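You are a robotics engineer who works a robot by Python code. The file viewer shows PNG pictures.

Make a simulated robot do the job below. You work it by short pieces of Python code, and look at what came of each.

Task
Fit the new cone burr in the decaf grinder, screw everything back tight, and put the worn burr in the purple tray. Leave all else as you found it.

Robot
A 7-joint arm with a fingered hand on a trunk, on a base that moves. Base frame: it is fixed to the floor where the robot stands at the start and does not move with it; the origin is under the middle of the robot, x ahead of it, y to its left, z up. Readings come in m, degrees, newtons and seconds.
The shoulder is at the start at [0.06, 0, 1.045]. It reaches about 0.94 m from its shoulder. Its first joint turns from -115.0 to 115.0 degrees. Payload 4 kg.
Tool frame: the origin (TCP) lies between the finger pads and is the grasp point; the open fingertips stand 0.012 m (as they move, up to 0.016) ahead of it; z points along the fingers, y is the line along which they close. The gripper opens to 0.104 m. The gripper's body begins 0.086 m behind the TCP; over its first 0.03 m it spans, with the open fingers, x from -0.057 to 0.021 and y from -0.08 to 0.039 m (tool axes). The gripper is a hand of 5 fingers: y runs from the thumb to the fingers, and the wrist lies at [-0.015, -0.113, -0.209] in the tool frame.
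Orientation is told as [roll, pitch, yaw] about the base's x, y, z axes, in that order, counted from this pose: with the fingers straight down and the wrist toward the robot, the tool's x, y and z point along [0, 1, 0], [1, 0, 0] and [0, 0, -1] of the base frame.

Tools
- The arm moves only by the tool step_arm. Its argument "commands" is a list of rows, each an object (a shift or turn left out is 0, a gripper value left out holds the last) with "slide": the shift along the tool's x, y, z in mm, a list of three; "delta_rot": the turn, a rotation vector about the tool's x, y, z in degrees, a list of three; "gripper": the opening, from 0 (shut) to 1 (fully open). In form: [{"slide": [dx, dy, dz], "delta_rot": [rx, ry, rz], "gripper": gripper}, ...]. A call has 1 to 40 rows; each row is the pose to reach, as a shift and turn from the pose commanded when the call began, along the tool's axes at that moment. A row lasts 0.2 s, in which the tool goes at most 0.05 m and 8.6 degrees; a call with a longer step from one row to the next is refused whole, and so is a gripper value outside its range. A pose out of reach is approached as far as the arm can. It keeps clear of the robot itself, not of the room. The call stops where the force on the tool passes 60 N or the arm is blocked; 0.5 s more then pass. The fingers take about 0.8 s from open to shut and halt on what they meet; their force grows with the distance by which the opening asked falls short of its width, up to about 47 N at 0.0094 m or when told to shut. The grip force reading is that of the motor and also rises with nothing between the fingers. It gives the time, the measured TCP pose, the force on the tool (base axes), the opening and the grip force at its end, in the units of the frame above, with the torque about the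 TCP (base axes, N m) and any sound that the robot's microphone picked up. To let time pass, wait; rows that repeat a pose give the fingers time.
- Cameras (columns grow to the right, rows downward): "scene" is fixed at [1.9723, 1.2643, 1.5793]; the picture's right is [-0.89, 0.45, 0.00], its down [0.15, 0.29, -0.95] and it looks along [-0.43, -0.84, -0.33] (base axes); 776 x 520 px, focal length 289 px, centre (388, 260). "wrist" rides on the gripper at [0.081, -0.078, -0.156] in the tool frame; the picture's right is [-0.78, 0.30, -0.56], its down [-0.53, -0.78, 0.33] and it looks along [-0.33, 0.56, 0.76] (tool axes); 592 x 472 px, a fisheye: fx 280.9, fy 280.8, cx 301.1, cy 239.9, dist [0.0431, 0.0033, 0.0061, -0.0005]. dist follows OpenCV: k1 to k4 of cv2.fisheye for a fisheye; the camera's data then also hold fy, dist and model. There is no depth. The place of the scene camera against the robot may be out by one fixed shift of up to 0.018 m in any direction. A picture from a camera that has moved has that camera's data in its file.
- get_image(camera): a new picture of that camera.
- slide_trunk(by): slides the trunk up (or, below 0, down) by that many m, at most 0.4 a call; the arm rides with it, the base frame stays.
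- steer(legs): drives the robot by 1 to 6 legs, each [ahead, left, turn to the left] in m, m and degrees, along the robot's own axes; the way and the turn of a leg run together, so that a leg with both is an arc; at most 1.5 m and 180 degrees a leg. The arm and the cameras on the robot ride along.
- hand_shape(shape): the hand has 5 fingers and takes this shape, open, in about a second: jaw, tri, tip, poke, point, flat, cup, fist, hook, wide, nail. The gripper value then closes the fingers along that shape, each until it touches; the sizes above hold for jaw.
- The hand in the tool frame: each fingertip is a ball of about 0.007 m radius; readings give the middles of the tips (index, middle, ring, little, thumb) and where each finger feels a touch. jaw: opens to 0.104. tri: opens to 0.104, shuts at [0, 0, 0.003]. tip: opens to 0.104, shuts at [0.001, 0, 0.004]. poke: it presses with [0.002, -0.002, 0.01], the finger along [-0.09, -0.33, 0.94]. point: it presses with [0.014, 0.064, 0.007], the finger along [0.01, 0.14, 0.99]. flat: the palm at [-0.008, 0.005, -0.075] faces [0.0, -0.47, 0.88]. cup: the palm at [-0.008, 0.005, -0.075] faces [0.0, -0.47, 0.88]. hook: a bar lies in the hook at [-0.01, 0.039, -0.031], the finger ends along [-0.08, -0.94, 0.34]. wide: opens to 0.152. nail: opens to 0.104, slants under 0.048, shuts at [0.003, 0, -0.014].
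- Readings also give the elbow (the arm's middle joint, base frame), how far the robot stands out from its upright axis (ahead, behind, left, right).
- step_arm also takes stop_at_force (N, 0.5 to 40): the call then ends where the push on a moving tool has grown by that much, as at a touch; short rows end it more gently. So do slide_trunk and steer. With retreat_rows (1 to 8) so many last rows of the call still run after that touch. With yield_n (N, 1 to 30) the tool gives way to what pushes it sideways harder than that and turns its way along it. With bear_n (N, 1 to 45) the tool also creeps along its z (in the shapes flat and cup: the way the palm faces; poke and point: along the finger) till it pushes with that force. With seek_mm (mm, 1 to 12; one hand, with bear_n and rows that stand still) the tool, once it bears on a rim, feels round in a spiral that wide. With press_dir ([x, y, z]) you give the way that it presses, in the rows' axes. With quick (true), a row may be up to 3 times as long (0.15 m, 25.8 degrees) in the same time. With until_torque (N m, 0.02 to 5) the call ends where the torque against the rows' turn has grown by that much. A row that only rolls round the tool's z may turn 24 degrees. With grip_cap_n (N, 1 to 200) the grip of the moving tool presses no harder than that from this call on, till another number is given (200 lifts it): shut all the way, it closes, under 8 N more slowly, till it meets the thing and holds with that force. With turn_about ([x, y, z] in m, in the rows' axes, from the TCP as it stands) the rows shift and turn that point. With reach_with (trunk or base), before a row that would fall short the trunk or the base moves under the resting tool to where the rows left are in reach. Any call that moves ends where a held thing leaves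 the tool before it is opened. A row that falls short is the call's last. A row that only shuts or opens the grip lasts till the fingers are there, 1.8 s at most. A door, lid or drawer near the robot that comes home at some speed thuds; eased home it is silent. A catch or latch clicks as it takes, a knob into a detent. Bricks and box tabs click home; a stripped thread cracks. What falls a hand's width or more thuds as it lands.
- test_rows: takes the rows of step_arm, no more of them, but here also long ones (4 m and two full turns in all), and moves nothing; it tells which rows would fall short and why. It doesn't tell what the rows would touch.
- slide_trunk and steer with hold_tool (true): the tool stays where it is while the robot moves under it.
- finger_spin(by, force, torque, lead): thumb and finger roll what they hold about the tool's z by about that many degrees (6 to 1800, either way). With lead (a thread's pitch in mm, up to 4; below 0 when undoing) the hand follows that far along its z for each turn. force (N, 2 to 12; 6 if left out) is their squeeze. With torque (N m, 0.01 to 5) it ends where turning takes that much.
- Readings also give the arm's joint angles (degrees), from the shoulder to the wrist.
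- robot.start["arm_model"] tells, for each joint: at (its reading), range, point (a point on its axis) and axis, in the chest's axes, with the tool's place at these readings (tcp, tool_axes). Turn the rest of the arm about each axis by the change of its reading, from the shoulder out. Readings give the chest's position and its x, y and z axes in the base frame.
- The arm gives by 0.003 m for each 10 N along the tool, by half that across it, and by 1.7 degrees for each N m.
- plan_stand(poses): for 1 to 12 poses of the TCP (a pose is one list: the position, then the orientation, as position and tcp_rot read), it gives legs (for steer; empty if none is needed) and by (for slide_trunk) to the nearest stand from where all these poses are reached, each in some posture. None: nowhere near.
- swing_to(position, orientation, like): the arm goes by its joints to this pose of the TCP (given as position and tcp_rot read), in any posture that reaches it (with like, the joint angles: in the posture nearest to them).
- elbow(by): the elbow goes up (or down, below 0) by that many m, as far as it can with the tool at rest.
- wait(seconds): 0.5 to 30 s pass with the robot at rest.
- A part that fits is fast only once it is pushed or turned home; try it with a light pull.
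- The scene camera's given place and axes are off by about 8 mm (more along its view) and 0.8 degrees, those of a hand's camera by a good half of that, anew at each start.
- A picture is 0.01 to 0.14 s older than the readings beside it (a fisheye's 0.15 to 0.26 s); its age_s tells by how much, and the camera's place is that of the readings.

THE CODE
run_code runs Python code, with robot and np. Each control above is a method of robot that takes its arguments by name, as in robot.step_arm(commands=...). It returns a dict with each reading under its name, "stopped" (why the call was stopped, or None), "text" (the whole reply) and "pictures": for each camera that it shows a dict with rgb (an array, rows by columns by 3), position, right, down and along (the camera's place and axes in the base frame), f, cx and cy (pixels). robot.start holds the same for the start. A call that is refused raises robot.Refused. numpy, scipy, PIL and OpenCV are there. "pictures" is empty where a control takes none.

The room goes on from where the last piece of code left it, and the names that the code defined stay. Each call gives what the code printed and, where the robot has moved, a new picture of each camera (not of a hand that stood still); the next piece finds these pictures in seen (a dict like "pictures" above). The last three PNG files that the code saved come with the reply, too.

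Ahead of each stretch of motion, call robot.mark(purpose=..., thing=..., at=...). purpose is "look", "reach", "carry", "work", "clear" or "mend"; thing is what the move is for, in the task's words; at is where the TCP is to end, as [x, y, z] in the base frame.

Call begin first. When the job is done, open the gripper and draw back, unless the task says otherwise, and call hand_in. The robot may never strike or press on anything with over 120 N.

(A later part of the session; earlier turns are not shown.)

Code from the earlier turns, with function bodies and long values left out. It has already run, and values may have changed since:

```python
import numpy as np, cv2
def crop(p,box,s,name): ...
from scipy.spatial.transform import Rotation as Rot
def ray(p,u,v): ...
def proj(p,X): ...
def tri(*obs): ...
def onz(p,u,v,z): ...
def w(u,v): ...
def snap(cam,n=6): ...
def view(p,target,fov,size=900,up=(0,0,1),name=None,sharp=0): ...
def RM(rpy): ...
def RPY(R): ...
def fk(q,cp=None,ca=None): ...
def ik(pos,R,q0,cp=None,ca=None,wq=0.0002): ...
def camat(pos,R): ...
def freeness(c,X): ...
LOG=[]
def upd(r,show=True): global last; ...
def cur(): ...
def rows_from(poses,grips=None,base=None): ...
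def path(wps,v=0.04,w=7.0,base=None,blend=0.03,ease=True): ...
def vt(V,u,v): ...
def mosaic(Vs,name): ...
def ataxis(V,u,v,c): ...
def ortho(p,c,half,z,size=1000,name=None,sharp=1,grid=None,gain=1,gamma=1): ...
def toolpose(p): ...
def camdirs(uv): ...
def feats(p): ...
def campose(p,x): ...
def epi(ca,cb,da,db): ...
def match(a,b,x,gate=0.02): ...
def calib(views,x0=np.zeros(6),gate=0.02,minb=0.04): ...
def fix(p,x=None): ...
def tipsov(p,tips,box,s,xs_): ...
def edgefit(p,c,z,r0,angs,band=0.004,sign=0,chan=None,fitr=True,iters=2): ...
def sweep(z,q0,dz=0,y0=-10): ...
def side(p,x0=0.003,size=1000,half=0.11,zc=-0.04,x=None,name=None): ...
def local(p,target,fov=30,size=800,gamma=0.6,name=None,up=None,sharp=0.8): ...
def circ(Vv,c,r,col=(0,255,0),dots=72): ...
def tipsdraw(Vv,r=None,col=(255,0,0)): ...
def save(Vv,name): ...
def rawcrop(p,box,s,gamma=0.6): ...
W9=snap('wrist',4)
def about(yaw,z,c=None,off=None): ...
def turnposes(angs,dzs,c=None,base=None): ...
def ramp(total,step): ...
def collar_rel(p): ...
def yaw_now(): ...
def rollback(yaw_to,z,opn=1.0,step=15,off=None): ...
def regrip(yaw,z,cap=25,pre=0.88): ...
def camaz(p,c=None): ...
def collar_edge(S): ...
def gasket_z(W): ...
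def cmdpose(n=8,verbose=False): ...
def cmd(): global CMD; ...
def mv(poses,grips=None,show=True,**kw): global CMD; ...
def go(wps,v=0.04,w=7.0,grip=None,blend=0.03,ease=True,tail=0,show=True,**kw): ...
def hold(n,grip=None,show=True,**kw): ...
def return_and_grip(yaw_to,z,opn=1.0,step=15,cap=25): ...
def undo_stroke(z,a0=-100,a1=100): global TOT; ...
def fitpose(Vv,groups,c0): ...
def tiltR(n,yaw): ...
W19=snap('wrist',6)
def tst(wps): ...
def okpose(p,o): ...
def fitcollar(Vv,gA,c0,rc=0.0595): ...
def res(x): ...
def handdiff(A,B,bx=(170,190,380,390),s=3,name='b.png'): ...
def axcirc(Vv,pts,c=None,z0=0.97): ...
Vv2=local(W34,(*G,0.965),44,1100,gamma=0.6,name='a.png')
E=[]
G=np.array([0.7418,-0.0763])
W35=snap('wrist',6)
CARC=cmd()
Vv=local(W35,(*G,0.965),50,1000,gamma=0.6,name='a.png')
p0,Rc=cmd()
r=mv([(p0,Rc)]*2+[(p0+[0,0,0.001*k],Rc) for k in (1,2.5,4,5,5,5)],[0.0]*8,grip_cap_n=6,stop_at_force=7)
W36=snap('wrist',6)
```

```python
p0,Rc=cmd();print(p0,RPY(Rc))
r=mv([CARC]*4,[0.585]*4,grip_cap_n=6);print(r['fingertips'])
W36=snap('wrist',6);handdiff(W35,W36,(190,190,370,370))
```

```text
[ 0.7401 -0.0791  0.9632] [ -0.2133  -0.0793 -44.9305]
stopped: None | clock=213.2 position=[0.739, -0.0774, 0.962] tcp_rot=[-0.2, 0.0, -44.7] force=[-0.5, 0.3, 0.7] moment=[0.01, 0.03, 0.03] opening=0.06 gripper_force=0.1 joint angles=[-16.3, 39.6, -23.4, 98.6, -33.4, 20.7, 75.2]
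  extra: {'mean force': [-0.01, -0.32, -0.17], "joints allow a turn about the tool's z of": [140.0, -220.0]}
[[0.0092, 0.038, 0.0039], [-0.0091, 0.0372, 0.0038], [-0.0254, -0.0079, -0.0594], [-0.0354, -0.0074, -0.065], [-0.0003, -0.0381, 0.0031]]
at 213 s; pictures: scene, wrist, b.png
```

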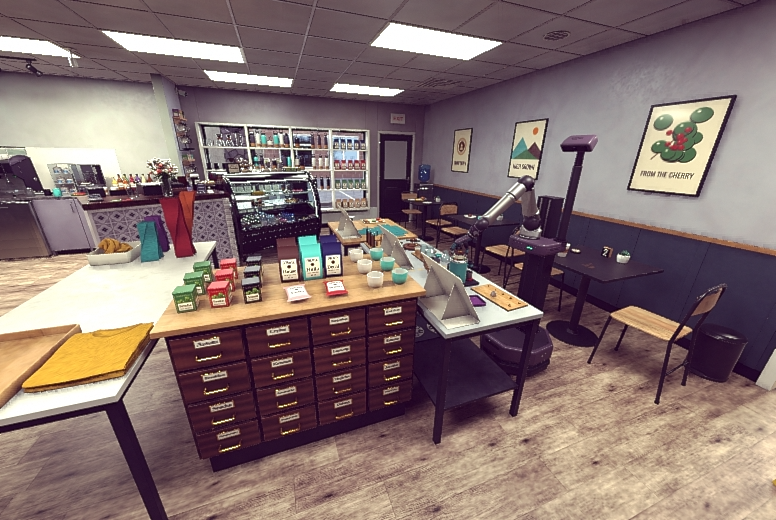

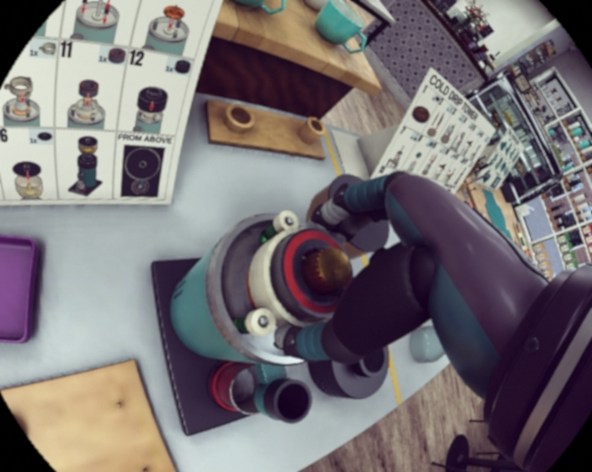

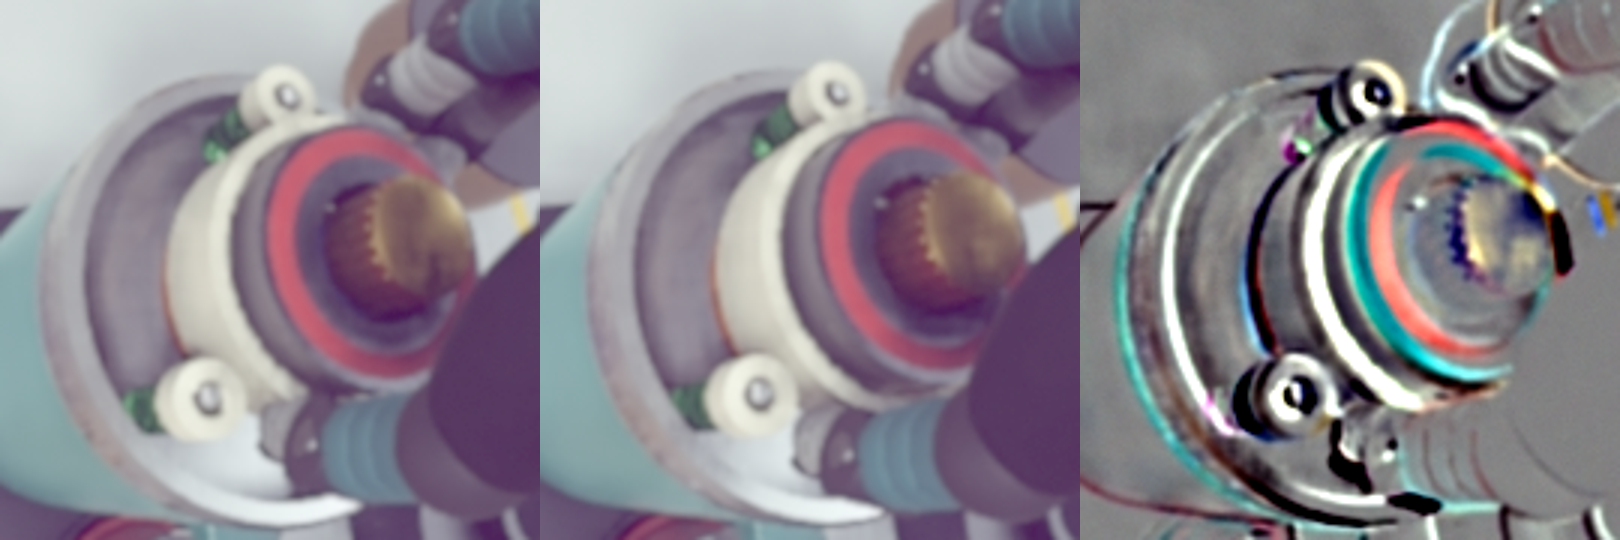

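```python
Vv=local(W36,(*G,0.960),40,1100,gamma=0.6);tipsdraw(Vv)
circ(Vv,(*G,0.969),0.034);circ(Vv,(*G,0.979),0.029,(255,255,0));circ(Vv,(*G,0.948),0.034,(0,255,255));circ(Vv,(*G,0.9445),0.054,(255,0,255));save(Vv,'a.png')
for L in LOG[-4:]: print(L['clock'],L.get('touch'),L['fingertips'][:2],L['fingertips'][4])
```

```text
208.2 None [[0.0089, 0.0507, 0.0038], [-0.009, 0.052, 0.0037]] [0.0, -0.0516, 0.0036]
210.8 [[0.0085, 0.0326, 0.0036], [-0.0062, 0.0301, 0.009], None, None, [-0.0004, -0.0331, 0.0025]] [[0.0091, 0.0347, 0.0031], [-0.0087, 0.0324, 0.0042]] [-0.0005, -0.035, 0.0036]
211.4 [[0.0079, 0.0319, 0.0045], [-0.0076, 0.03, 0.0081], None, None, [0.0011, -0.0328, 0.0035]] [[0.0091, 0.0347, 0.0031], [-0.0089, 0.0314, 0.005]] [0.0007, -0.0353, 0.0031]
213.2 None [[0.0092, 0.038, 0.0039], [-0.0091, 0.0372, 0.0038]] [-0.0003, -0.0381, 0.0031]
at 213 s; pictures: a.png
```

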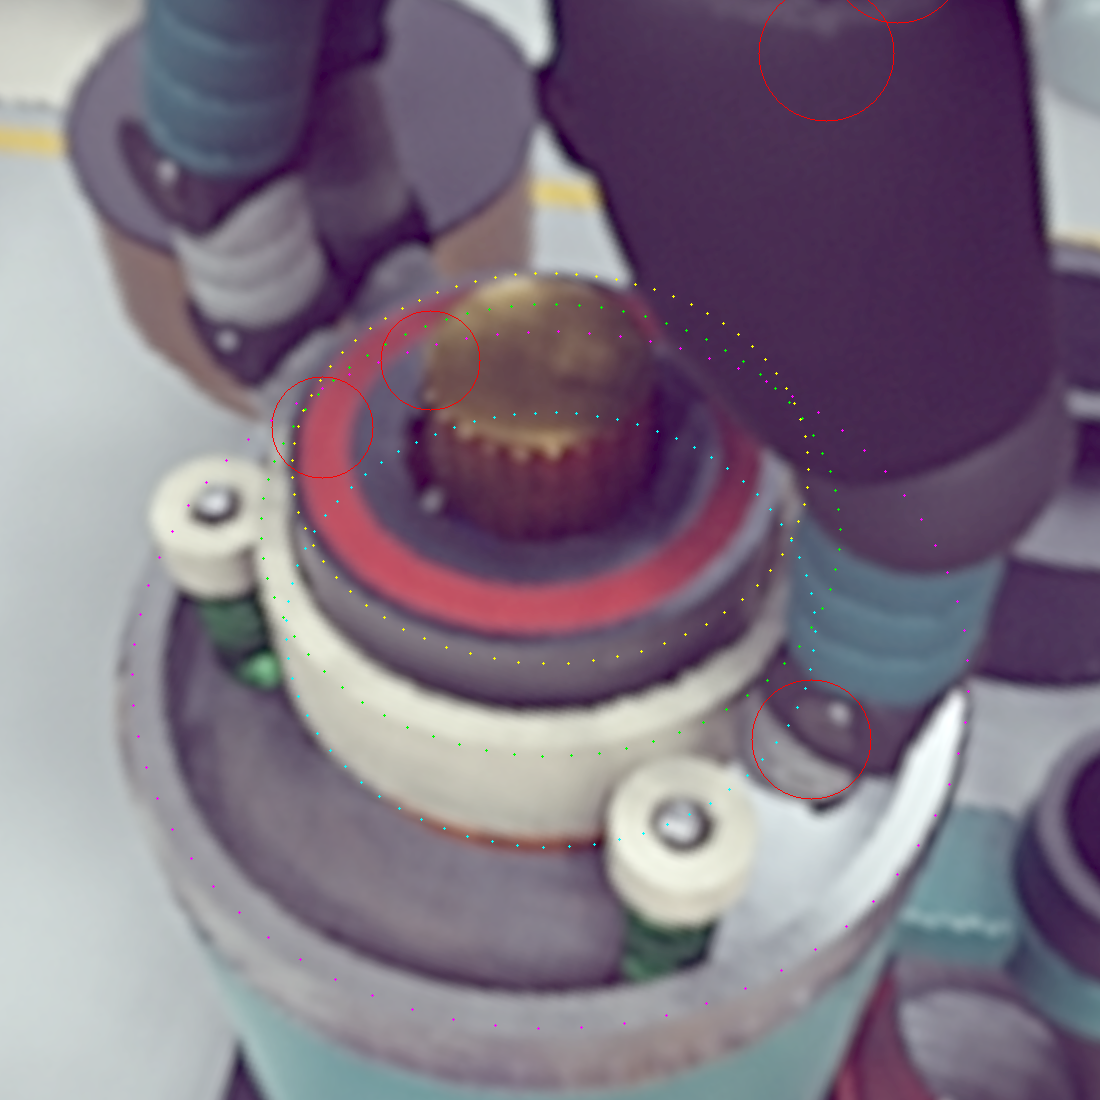

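```python
r=hold(4,grip=0.0,grip_cap_n=5);print(r['fingertips'])
W35=snap('wrist',6);CARG=cur();CARC=cmd()
p0,Rc=cmd()
r=mv([(p0+[0,0,0.001*k],Rc) for k in (1,2.5,4,5,5,5)],stop_at_force=7);print(r['fingertips'])
W36=snap('wrist',6);handdiff(W35,W36,(190,190,370,370))
```

```text
stopped: None | clock=214.6 position=[0.7401, -0.0794, 0.9638] tcp_rot=[-0.1, -0.1, -45.0] force=[-0.8, -2.5, 4.2] moment=[-0.03, -0.01, -0.08] opening=0.0563 gripper_force=4.5 joint angles=[-16.3, 39.4, -23.4, 98.4, -33.4, 21.0, 75.1]
  extra: {'mean force': [-0.22, -1.68, 3.05], 'touch': [[0.0088, 0.0334, 0.0034], None, None, None, [0.0014, -0.0334, 0.0033]], "joints allow a turn about the tool's z of": [140.0, -220.0]}
[[0.0095, 0.0359, 0.0045], [-0.0095, 0.0358, 0.0029], [-0.0243, -0.0068, -0.0629], [-0.0375, -0.0065, -0.0683], [0.001, -0.035, 0.0024]]
stopped: stopped in row 6: the force on the tool changed by as much as was asked; the commanded pose now lies on the row's line, as far along as the tool got | clock=216.8 position=[0.7406, -0.0803, 0.9675] tcp_rot=[-0.4, 0.0, -44.8] force=[0.0, -0.4, 0.4] moment=[0.06, 0.06, -0.03] opening=0.0546 gripper_force=4.9 joint angles=[-16.0, 38.9, -23.1, 98.4, -33.3, 21.4, 74.5]
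  extra: {'mean force': [-0.38, -1.08, 3.19], 'touch': [[0.0103, 0.0335, 0.0035], [-0.0076, 0.0295, 0.0034], None, None, [0.0009, -0.0328, 0.0023]], "joints allow a turn about the tool's z of": [140.0, -220.0], 'stopped in row 6': "the force on the tool changed by as much as was asked; the commanded pose now lies on the row's line, as far along as the tool got"}
[[0.009, 0.0351, 0.0044], [-0.0089, 0.034, 0.004], [-0.0245, -0.0051, -0.0639], [-0.0371, -0.0061, -0.0686], [0.001, -0.035, 0.0024]]
at 217 s; pictures: scene, wrist, b.png
```

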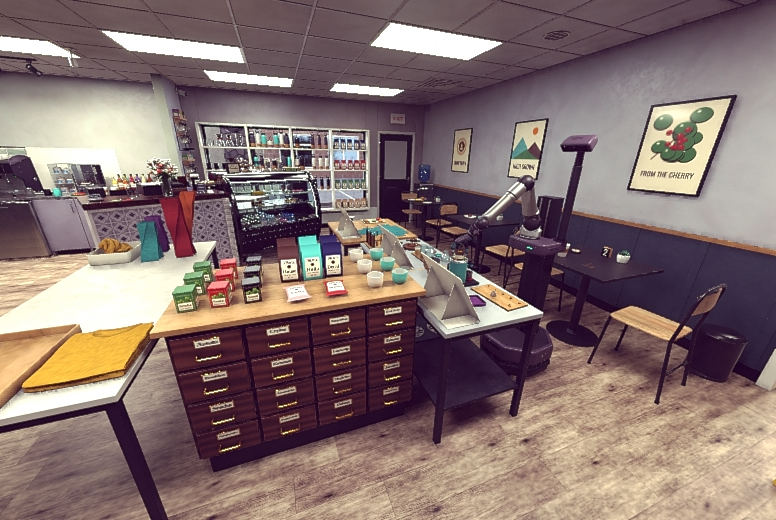

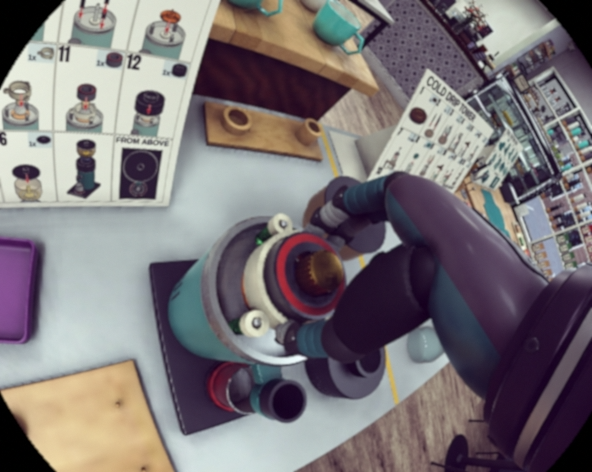

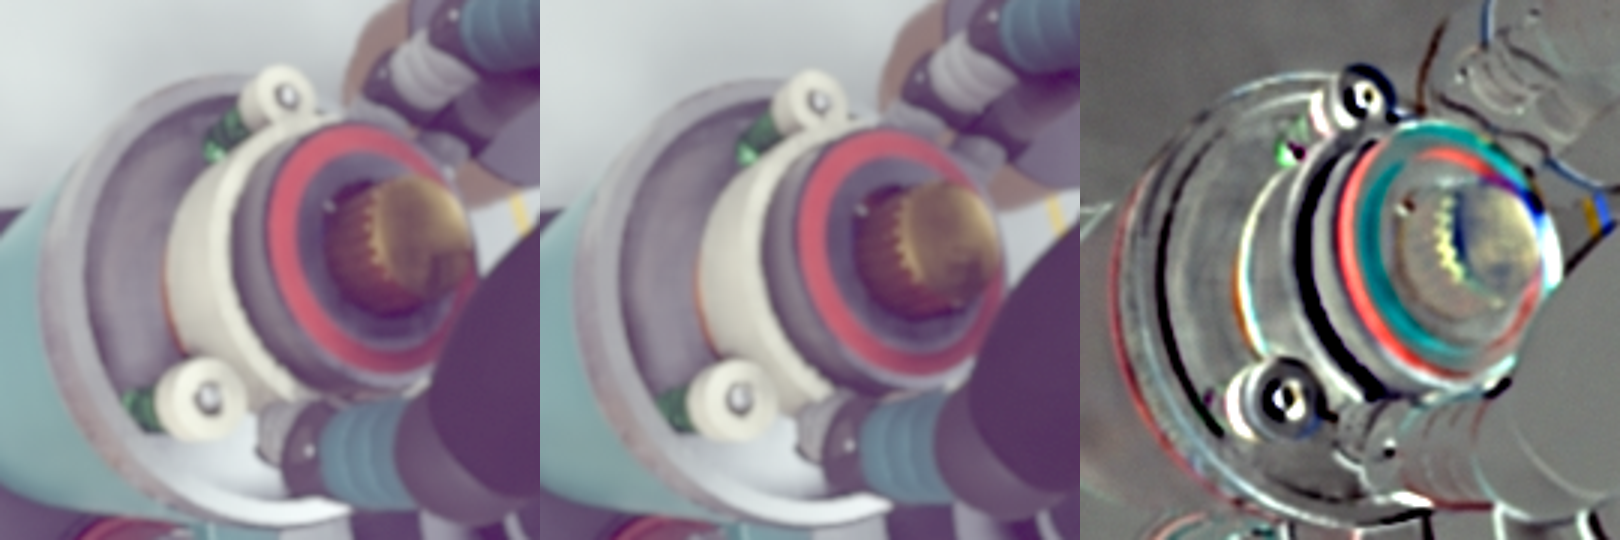

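```python
robot.mark(purpose='reach',thing='ring burr',at=[*G,0.979])
CO=np.array([0.0,0,0]);G=np.array([0.7416,-0.0762])
p0,Rc=cmd()
poses=[(p0,Rc)]*2+path([about(-45,0.9790)],v=0.006,base=(p0,Rc));poses+=poses[-1:]
r=mv(poses,[0.66]+[0.72]*(len(poses)-1));print(r['fingertips'])
W37=snap('wrist',6)
Vv=local(W37,(*G,0.970),36,1000,gamma=0.6);tipsdraw(Vv)
circ(Vv,(*G,0.969),0.0335);circ(Vv,(*G,0.979),0.0283,(255,255,0));circ(Vv,(*G,0.969),0.0283,(0,255,255));save(Vv,'a.png')
```

```text
stopped: None | clock=219.5 position=[0.7413, -0.0768, 0.9784] tcp_rot=[-0.3, 0.0, -44.7] force=[-0.2, 0.3, 0.6] moment=[0.02, 0.03, 0.02] opening=0.0761 gripper_force=0.0 joint angles=[-15.7, 37.6, -22.3, 97.8, -32.7, 23.0, 73.3]
  extra: {"joints allow a turn about the tool's z of": [140.0, -220.0]}
[[0.0085, 0.0442, 0.0042], [-0.0091, 0.0445, 0.0046], [-0.0251, -0.0071, -0.0552], [-0.0365, -0.009, -0.0617], [0.0006, -0.0451, 0.0026]]
at 220 s; pictures: scene, wrist, a.png
```

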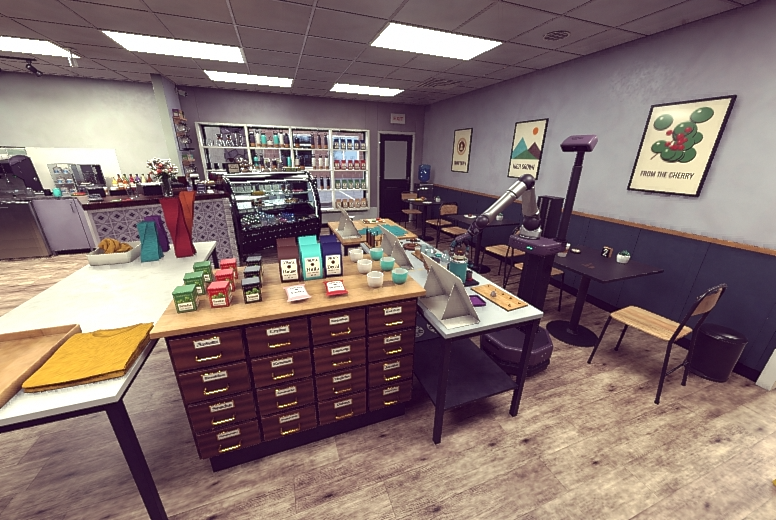

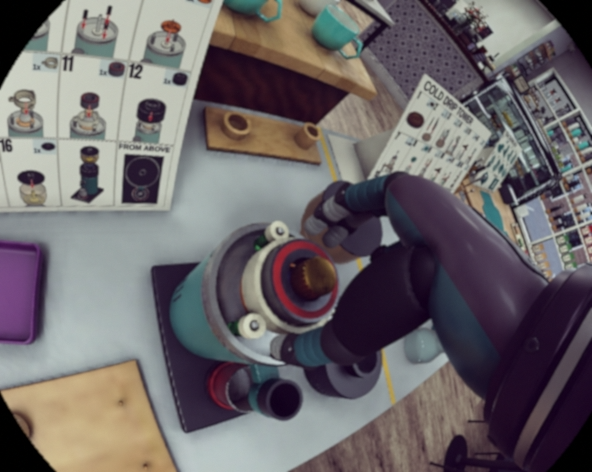

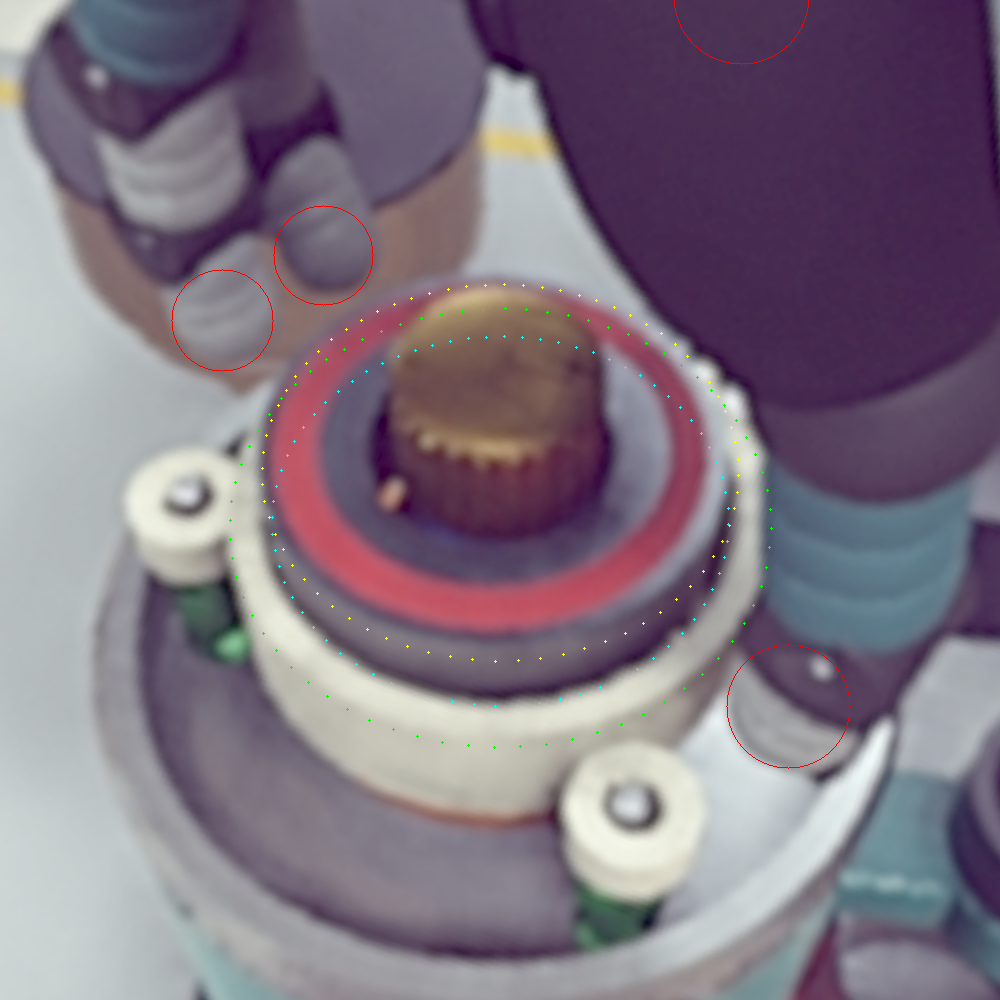

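```python
r=hold(4,grip=0.0,grip_cap_n=7);print(r['fingertips'])
W38=snap('wrist',6);RINGG=cur();RINGC=cmd();RINGT=r.get('touch')
robot.mark(purpose='carry',thing='ring burr',at=[0.668,0.122,0.80])
p0,Rc=cmd()
r=mv([(p0+[0,0,0.001*k],Rc) for k in (1,2.5,4,5,6,6,6)]);print(r['fingertips'])
W39=snap('wrist',6);handdiff(W38,W39,(190,190,370,370))
```

```text
stopped: None | clock=221.7 position=[0.7426, -0.0795, 0.98] tcp_rot=[-0.1, -0.2, -45.1] force=[-2.3, -3.1, 4.3] moment=[0.1, -0.05, -0.07] opening=0.044 gripper_force=7.1 joint angles=[-15.7, 37.5, -22.5, 97.9, -32.7, 23.1, 73.5]
  extra: {'mean force': [-0.17, -1.48, 2.19], 'touch': [[0.0122, 0.0316, 0.0112], None, None, None, [-0.0015, -0.029, 0.0051]], "joints allow a turn about the tool's z of": [140.0, -220.0]}
[[0.0089, 0.0303, 0.0045], [-0.0098, 0.0277, 0.0024], [-0.0245, -0.0068, -0.061], [-0.0352, -0.0084, -0.0656], [-0.0021, -0.0309, 0.0029]]
stopped: None | clock=223.6 position=[0.7412, -0.0761, 0.9857] tcp_rot=[-0.2, 0.1, -44.9] force=[0.5, -1.8, -1.5] moment=[0.01, 0.0, -0.01] opening=0.0408 gripper_force=7.1 joint angles=[-15.6, 36.7, -22.1, 97.8, -32.5, 24.0, 72.8]
  extra: {'mean force': [0.97, -2.15, -1.11], 'touch': [[0.008, 0.0251, 0.0037], [-0.0062, 0.0254, 0.0085], None, None, [0.0001, -0.0282, 0.0104]], "joints allow a turn about the tool's z of": [140.0, -220.0]}
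[[0.0092, 0.0274, 0.0038], [-0.0097, 0.0276, 0.0029], [-0.0242, -0.0037, -0.066], [-0.0373, -0.0044, -0.0701], [-0.0014, -0.0257, 0.002]]
at 224 s; pictures: scene, wrist, b.png
```

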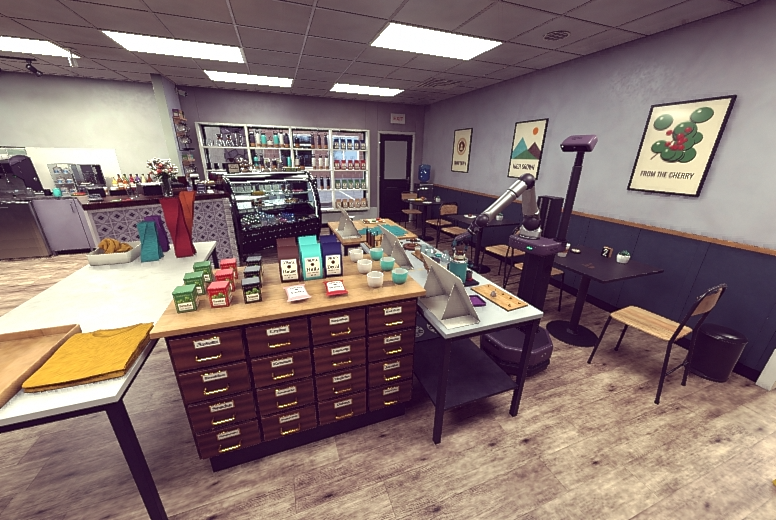

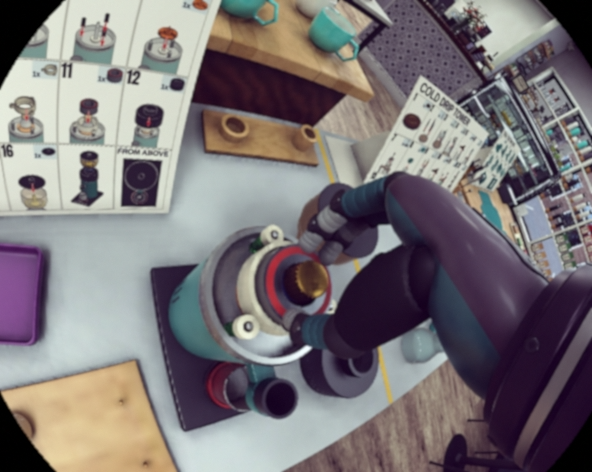

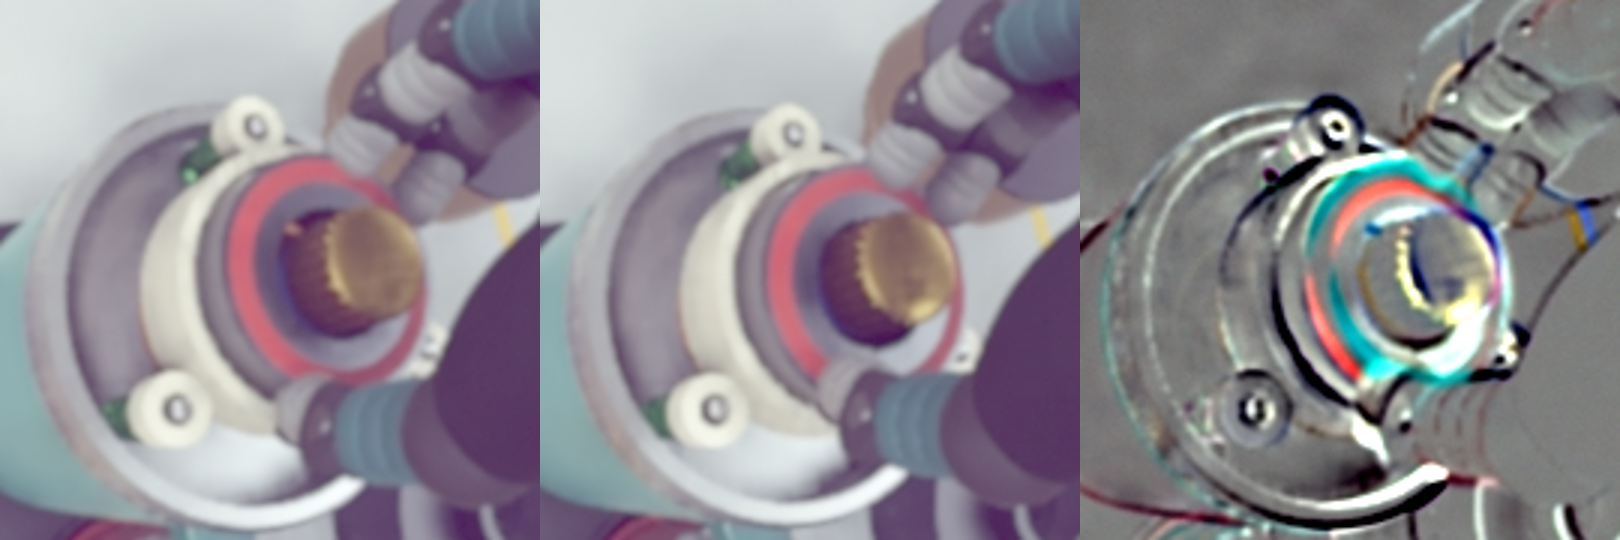

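```python
robot.mark(purpose='mend',thing='ring burr',at=[*G,0.985])
r=hold(3,grip=0.72)
W40=snap('wrist',6)
Vv=local(W40,(*G,0.970),36,800,gamma=0.6)
circ(Vv,(*G,0.970),0.0335);circ(Vv,(*G,0.980),0.0283,(255,255,0));save(Vv,'b.png')
def sidex(p,x0,size=700,half=0.06,zc=-0.03,yc=0.01,gamma=0.45):
    t,R=toolpose(p);q=fix(p);sc=2*half/size
    uu,vv=np.meshgrid(np.arange(size),np.arange(size))
    L=np.stack([np.full(uu.shape,x0),yc+(uu-size/2)*sc,zc+(vv-size/2)*sc],-1)
    m=proj(q,t+L@R.T).astype(np.float32)
    im=cv2.remap(p['rgb'],m[...,0],m[...,1],cv2.INTER_CUBIC);im=(255*(im/255.)**gamma).astype(np.uint8)
    for k in np.arange(-0.2,0.2,0.02):
        u=int(size/2+(k-yc)/sc);v=int(size/2+(k-zc)/sc)
        if 0<=u<size: im[::4,u]=(255,255,0);cv2.putText(im,f'{k*1000:.0f}',(u+2,12),0,0.45,(255,0,0),1)
        if 0<=v<size: im[v,::4]=(255,255,0);cv2.putText(im,f'{k*1000:.0f}',(2,v-2),0,0.45,(255,0,0),1)
    return im
mosaic([sidex(W19,-0.027,600),sidex(W35,-0.027,600),sidex(W9,-0.027,600)],'a.png')
```

```text
stopped: None | clock=225.0 position=[0.7408, -0.0757, 0.9861] tcp_rot=[-0.2, 0.1, -44.9] force=[0.2, -0.2, 0.5] moment=[-0.04, 0.05, 0.02] opening=0.0762 gripper_force=0.0 joint angles=[-15.6, 36.6, -22.1, 97.9, -32.5, 24.0, 72.8]
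  extra: {'mean force': [0.46, -0.69, -0.52], "joints allow a turn about the tool's z of": [140.0, -220.0]}
at 225 s; pictures: scene, wrist, b.png, a.png
```

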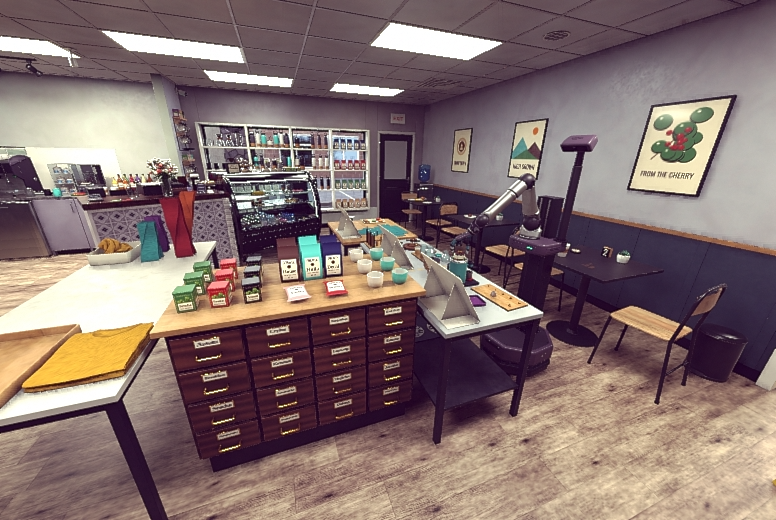

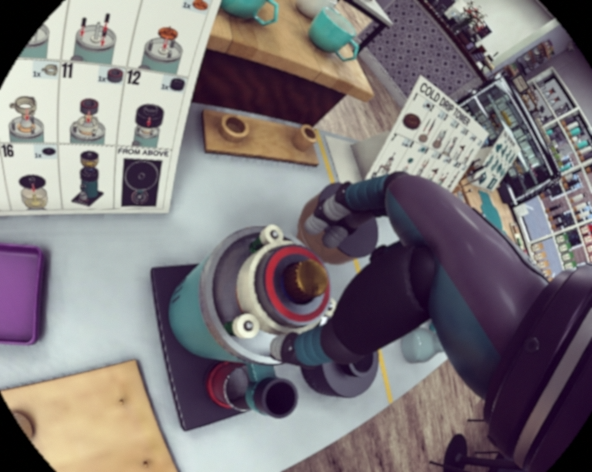

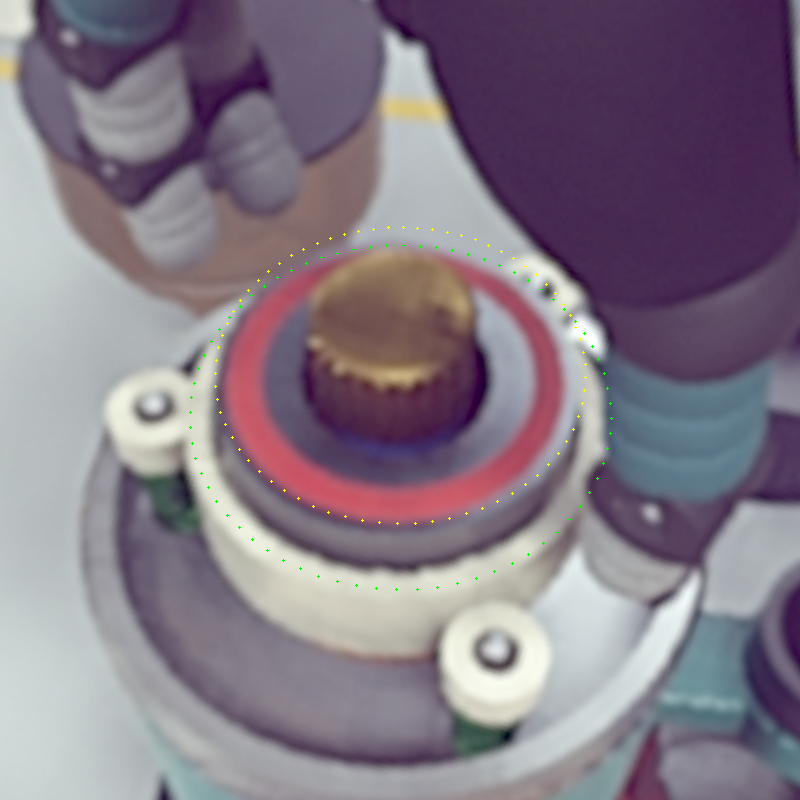

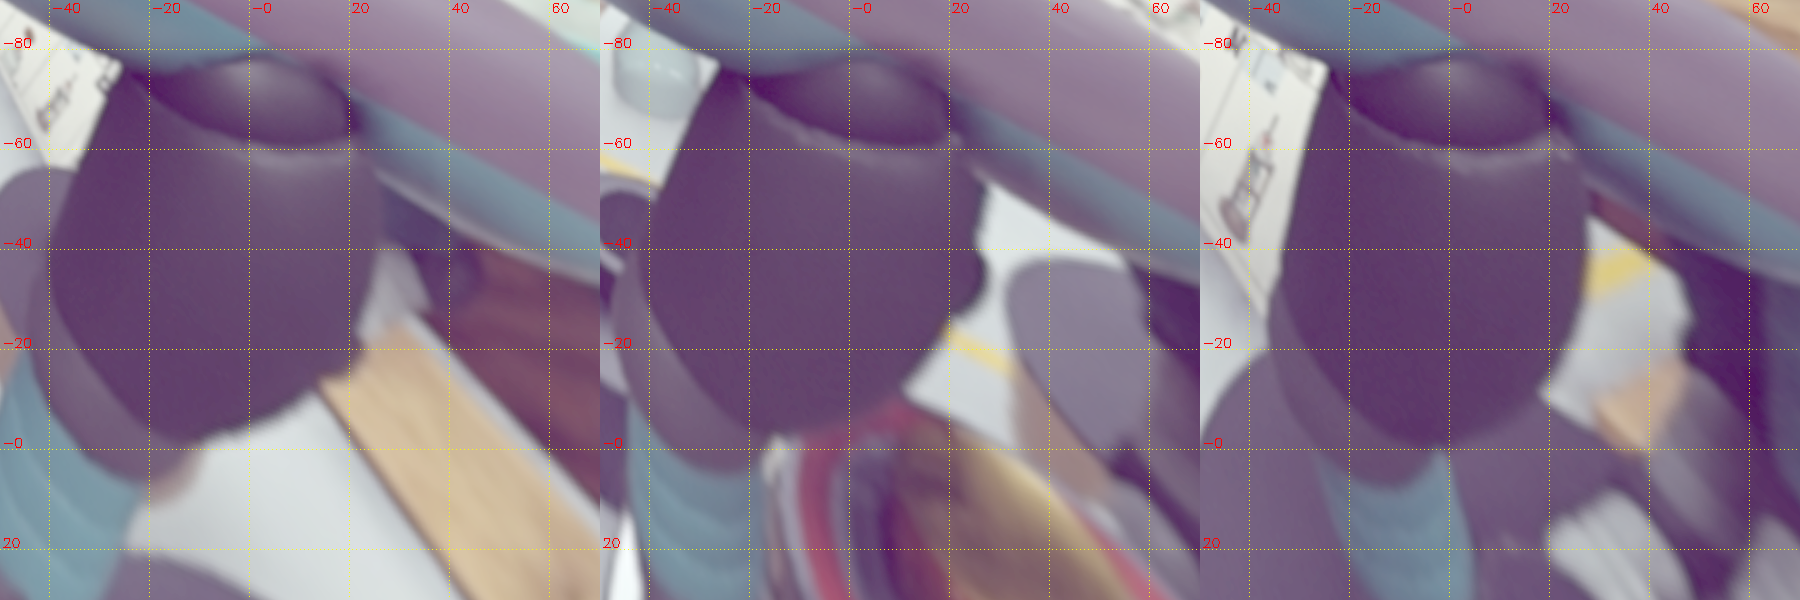

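```python
def lev(yaw,t=-1.3): return RM((0,0,yaw))@Rot.from_euler('x',t,degrees=True).as_matrix()
G=np.array([0.7418,-0.0760])
robot.mark(purpose='mend',thing='ring burr',at=[*G,0.980])
poses=path([(np.r_[G,0.9803],lev(-45))],v=0.003,base=cmd());n_o=len(poses);poses+=poses[-1:]*5
r=mv(poses,[0.62]*(n_o+1)+[0.0]*4,grip_cap_n=3);print(r['fingertips'])
W41=snap('wrist',6)
Vv=local(W41,(*G,0.972),36,900,gamma=0.6,name='a.png')
```

```text
stopped: None | clock=227.4 position=[0.7405, -0.078, 0.9807] tcp_rot=[0.2, -1.2, -44.9] force=[1.3, -0.6, -0.4] moment=[-0.01, 0.04, -0.02] opening=0.0509 gripper_force=3.5 joint angles=[-17.5, 37.3, -24.2, 98.8, -33.6, 22.1, 75.1]
  extra: {'mean force': [0.64, -0.48, 0.09], 'touch': [[0.0079, 0.0278, 0.0036], [-0.0083, 0.0263, 0.004], None, None, [0.0008, -0.0281, 0.0036]], "joints allow a turn about the tool's z of": [140.0, -220.0]}
[[0.0093, 0.0318, 0.0036], [-0.0083, 0.0324, 0.0038], [-0.0252, -0.0061, -0.0602], [-0.0363, -0.0073, -0.0662], [-0.0004, -0.0332, 0.0034]]
at 227 s; pictures: scene, wrist, a.png
```

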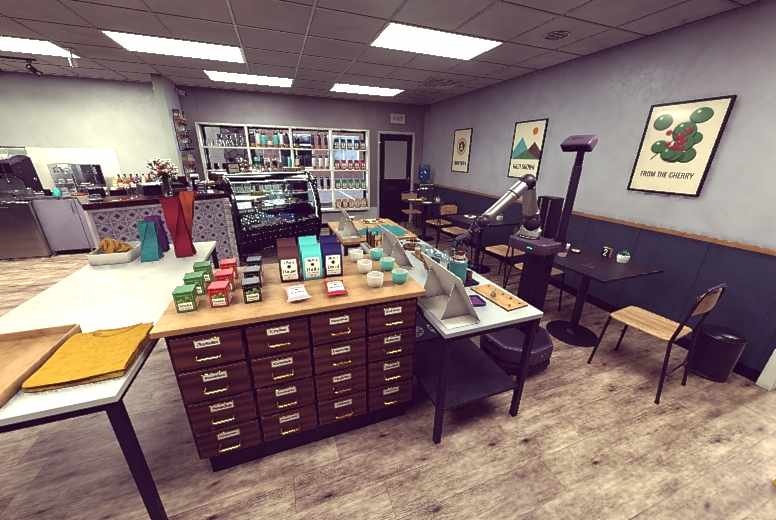

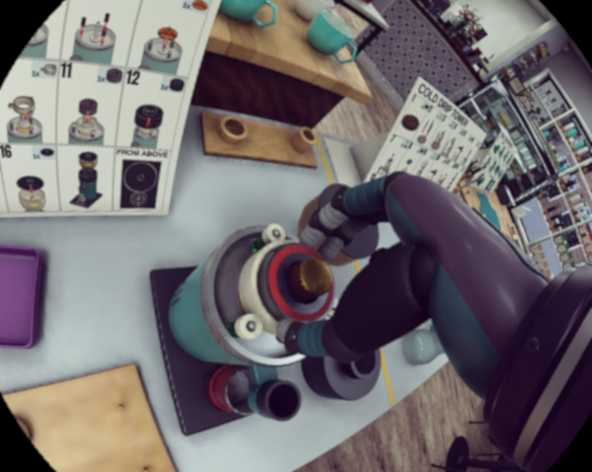

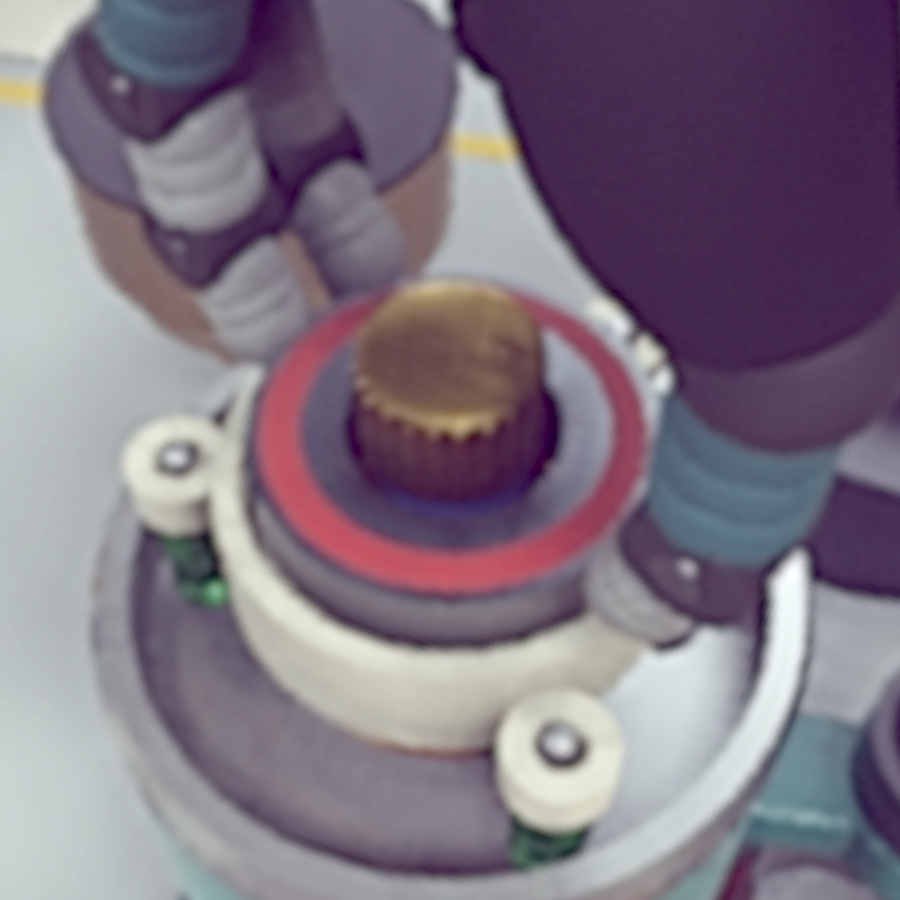

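```python
RINGG=cur();RINGC=cmd();RINGT=r.get('touch')
robot.mark(purpose='carry',thing='ring burr',at=[0.668,0.122,0.80])
p0,Rc=cmd()
r=mv([(p0+[0,0,0.001*k],Rc) for k in (1,2.5,4.5,6,6,6)]);print(r['fingertips'])
W42=snap('wrist',6);handdiff(W41,W42,(190,190,370,370))
```

```text
stopped: None | clock=229.2 position=[0.7426, -0.0766, 0.9877] tcp_rot=[0.3, -1.2, -44.9] force=[-0.6, 0.5, 4.0] moment=[0.04, 0.06, 0.04] opening=0.0413 gripper_force=3.5 joint angles=[-17.2, 36.6, -23.8, 98.5, -33.4, 22.9, 74.4]
  extra: {'mean force': [-0.15, 0.25, 2.52], 'touch': [[0.0091, 0.0258, 0.0095], [-0.007, 0.0268, 0.0105], None, None, [0.0004, -0.0279, 0.0099]], "joints allow a turn about the tool's z of": [140.0, -220.0]}
[[0.0088, 0.0274, 0.0041], [-0.0094, 0.0286, 0.0044], [-0.0252, -0.0061, -0.0602], [-0.0363, -0.0073, -0.0662], [0.001, -0.0293, 0.0034]]
at 229 s; pictures: scene, wrist, b.png
```

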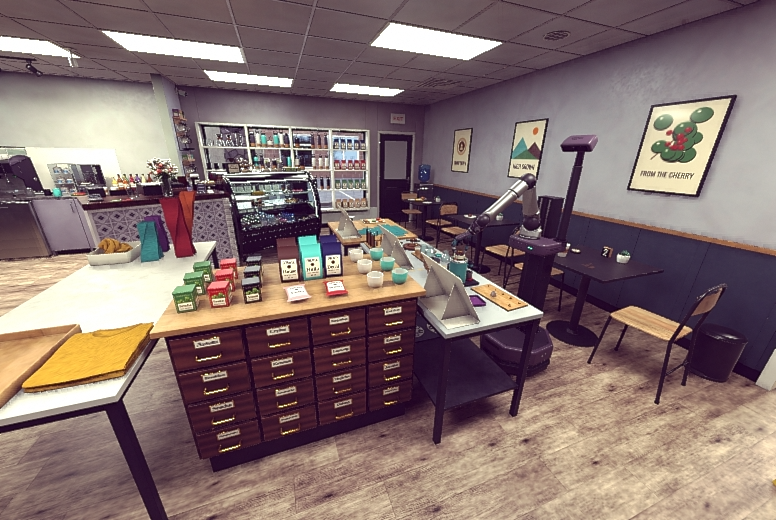

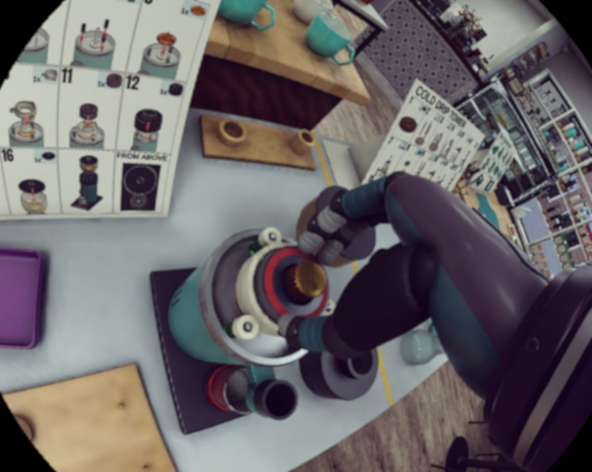

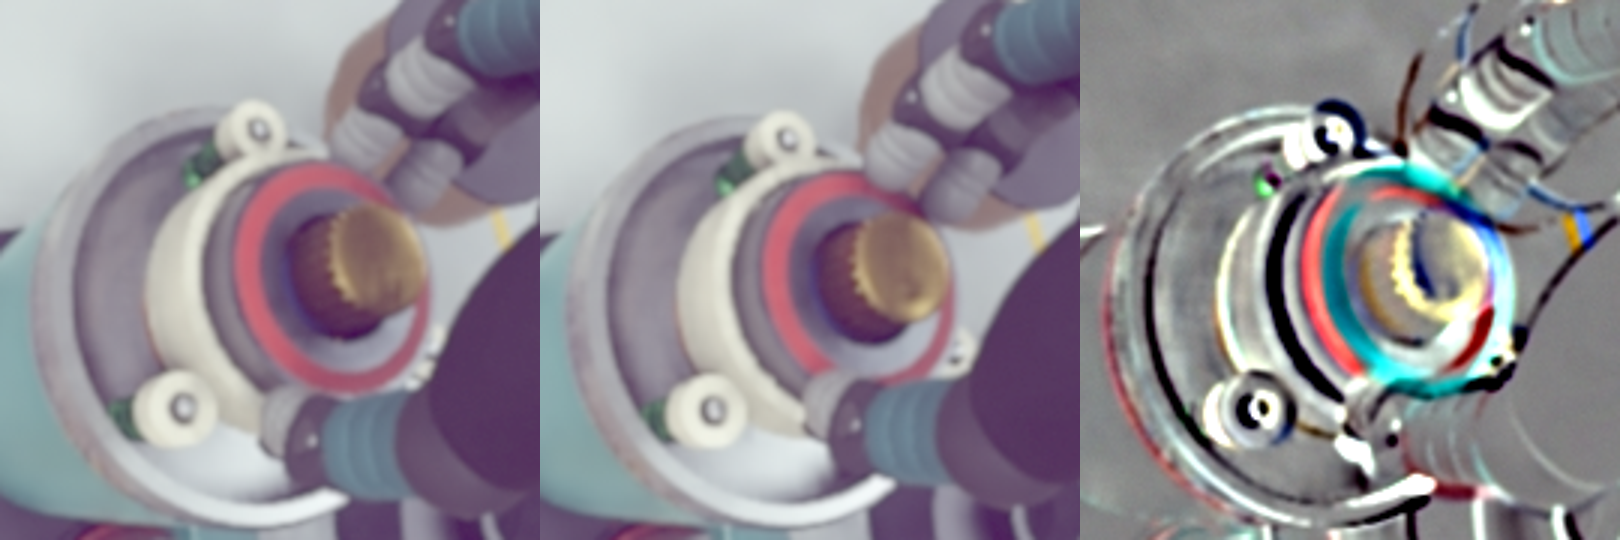

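```python
robot.mark(purpose='mend',thing='upper burr carrier with ring burr',at=[*G,0.957])
def aboutR(R,z,off,c=None):
    c=G if c is None else c
    return (np.r_[c,z]-R@np.array(off),R)
CAROFF=(0.003,0,0);b=cmd()
poses=[b]*2+path([aboutR(lev(-45),0.985,CAROFF),aboutR(lev(-45),0.9575,CAROFF)],v=0.007,base=b,blend=0.003)
r=mv(poses,[0.66]+[0.73]*(len(poses)-1),stop_at_force=3)
if not r['stopped']:
    r=hold(4,grip=0.0,grip_cap_n=2.5);print(r['fingertips'])
W43=snap('wrist',6)
Vv=local(W43,(*G,0.962),44,900,gamma=0.6,name='a.png')
```

```text
stopped: None | clock=232.3 position=[0.74, -0.0784, 0.9578] tcp_rot=[0.2, -1.2, -44.9] force=[0.3, -0.4, 0.3] moment=[-0.01, -0.02, 0.01] opening=0.0767 gripper_force=0.0 joint angles=[-18.5, 40.4, -26.0, 99.4, -33.9, 18.7, 77.3]
  extra: {"joints allow a turn about the tool's z of": [150.0, -230.0]}
stopped: None | clock=234.3 position=[0.741, -0.0792, 0.9609] tcp_rot=[0.2, -1.1, -45.0] force=[0.5, -2.7, 9.2] moment=[-0.02, 0.04, -0.08] opening=0.0562 gripper_force=2.4 joint angles=[-18.4, 40.2, -25.8, 99.3, -33.8, 19.1, 77.1]
  extra: {'mean force': [0.41, -1.58, 3.8], "joints allow a turn about the tool's z of": [150.0, -230.0]}
[[0.0089, 0.0347, 0.0039], [-0.0085, 0.0327, 0.0042], [-0.025, -0.0059, -0.0593], [-0.0376, -0.007, -0.0649], [0.0003, -0.0372, 0.0025]]
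at 235 s; pictures: scene, wrist, a.png
```

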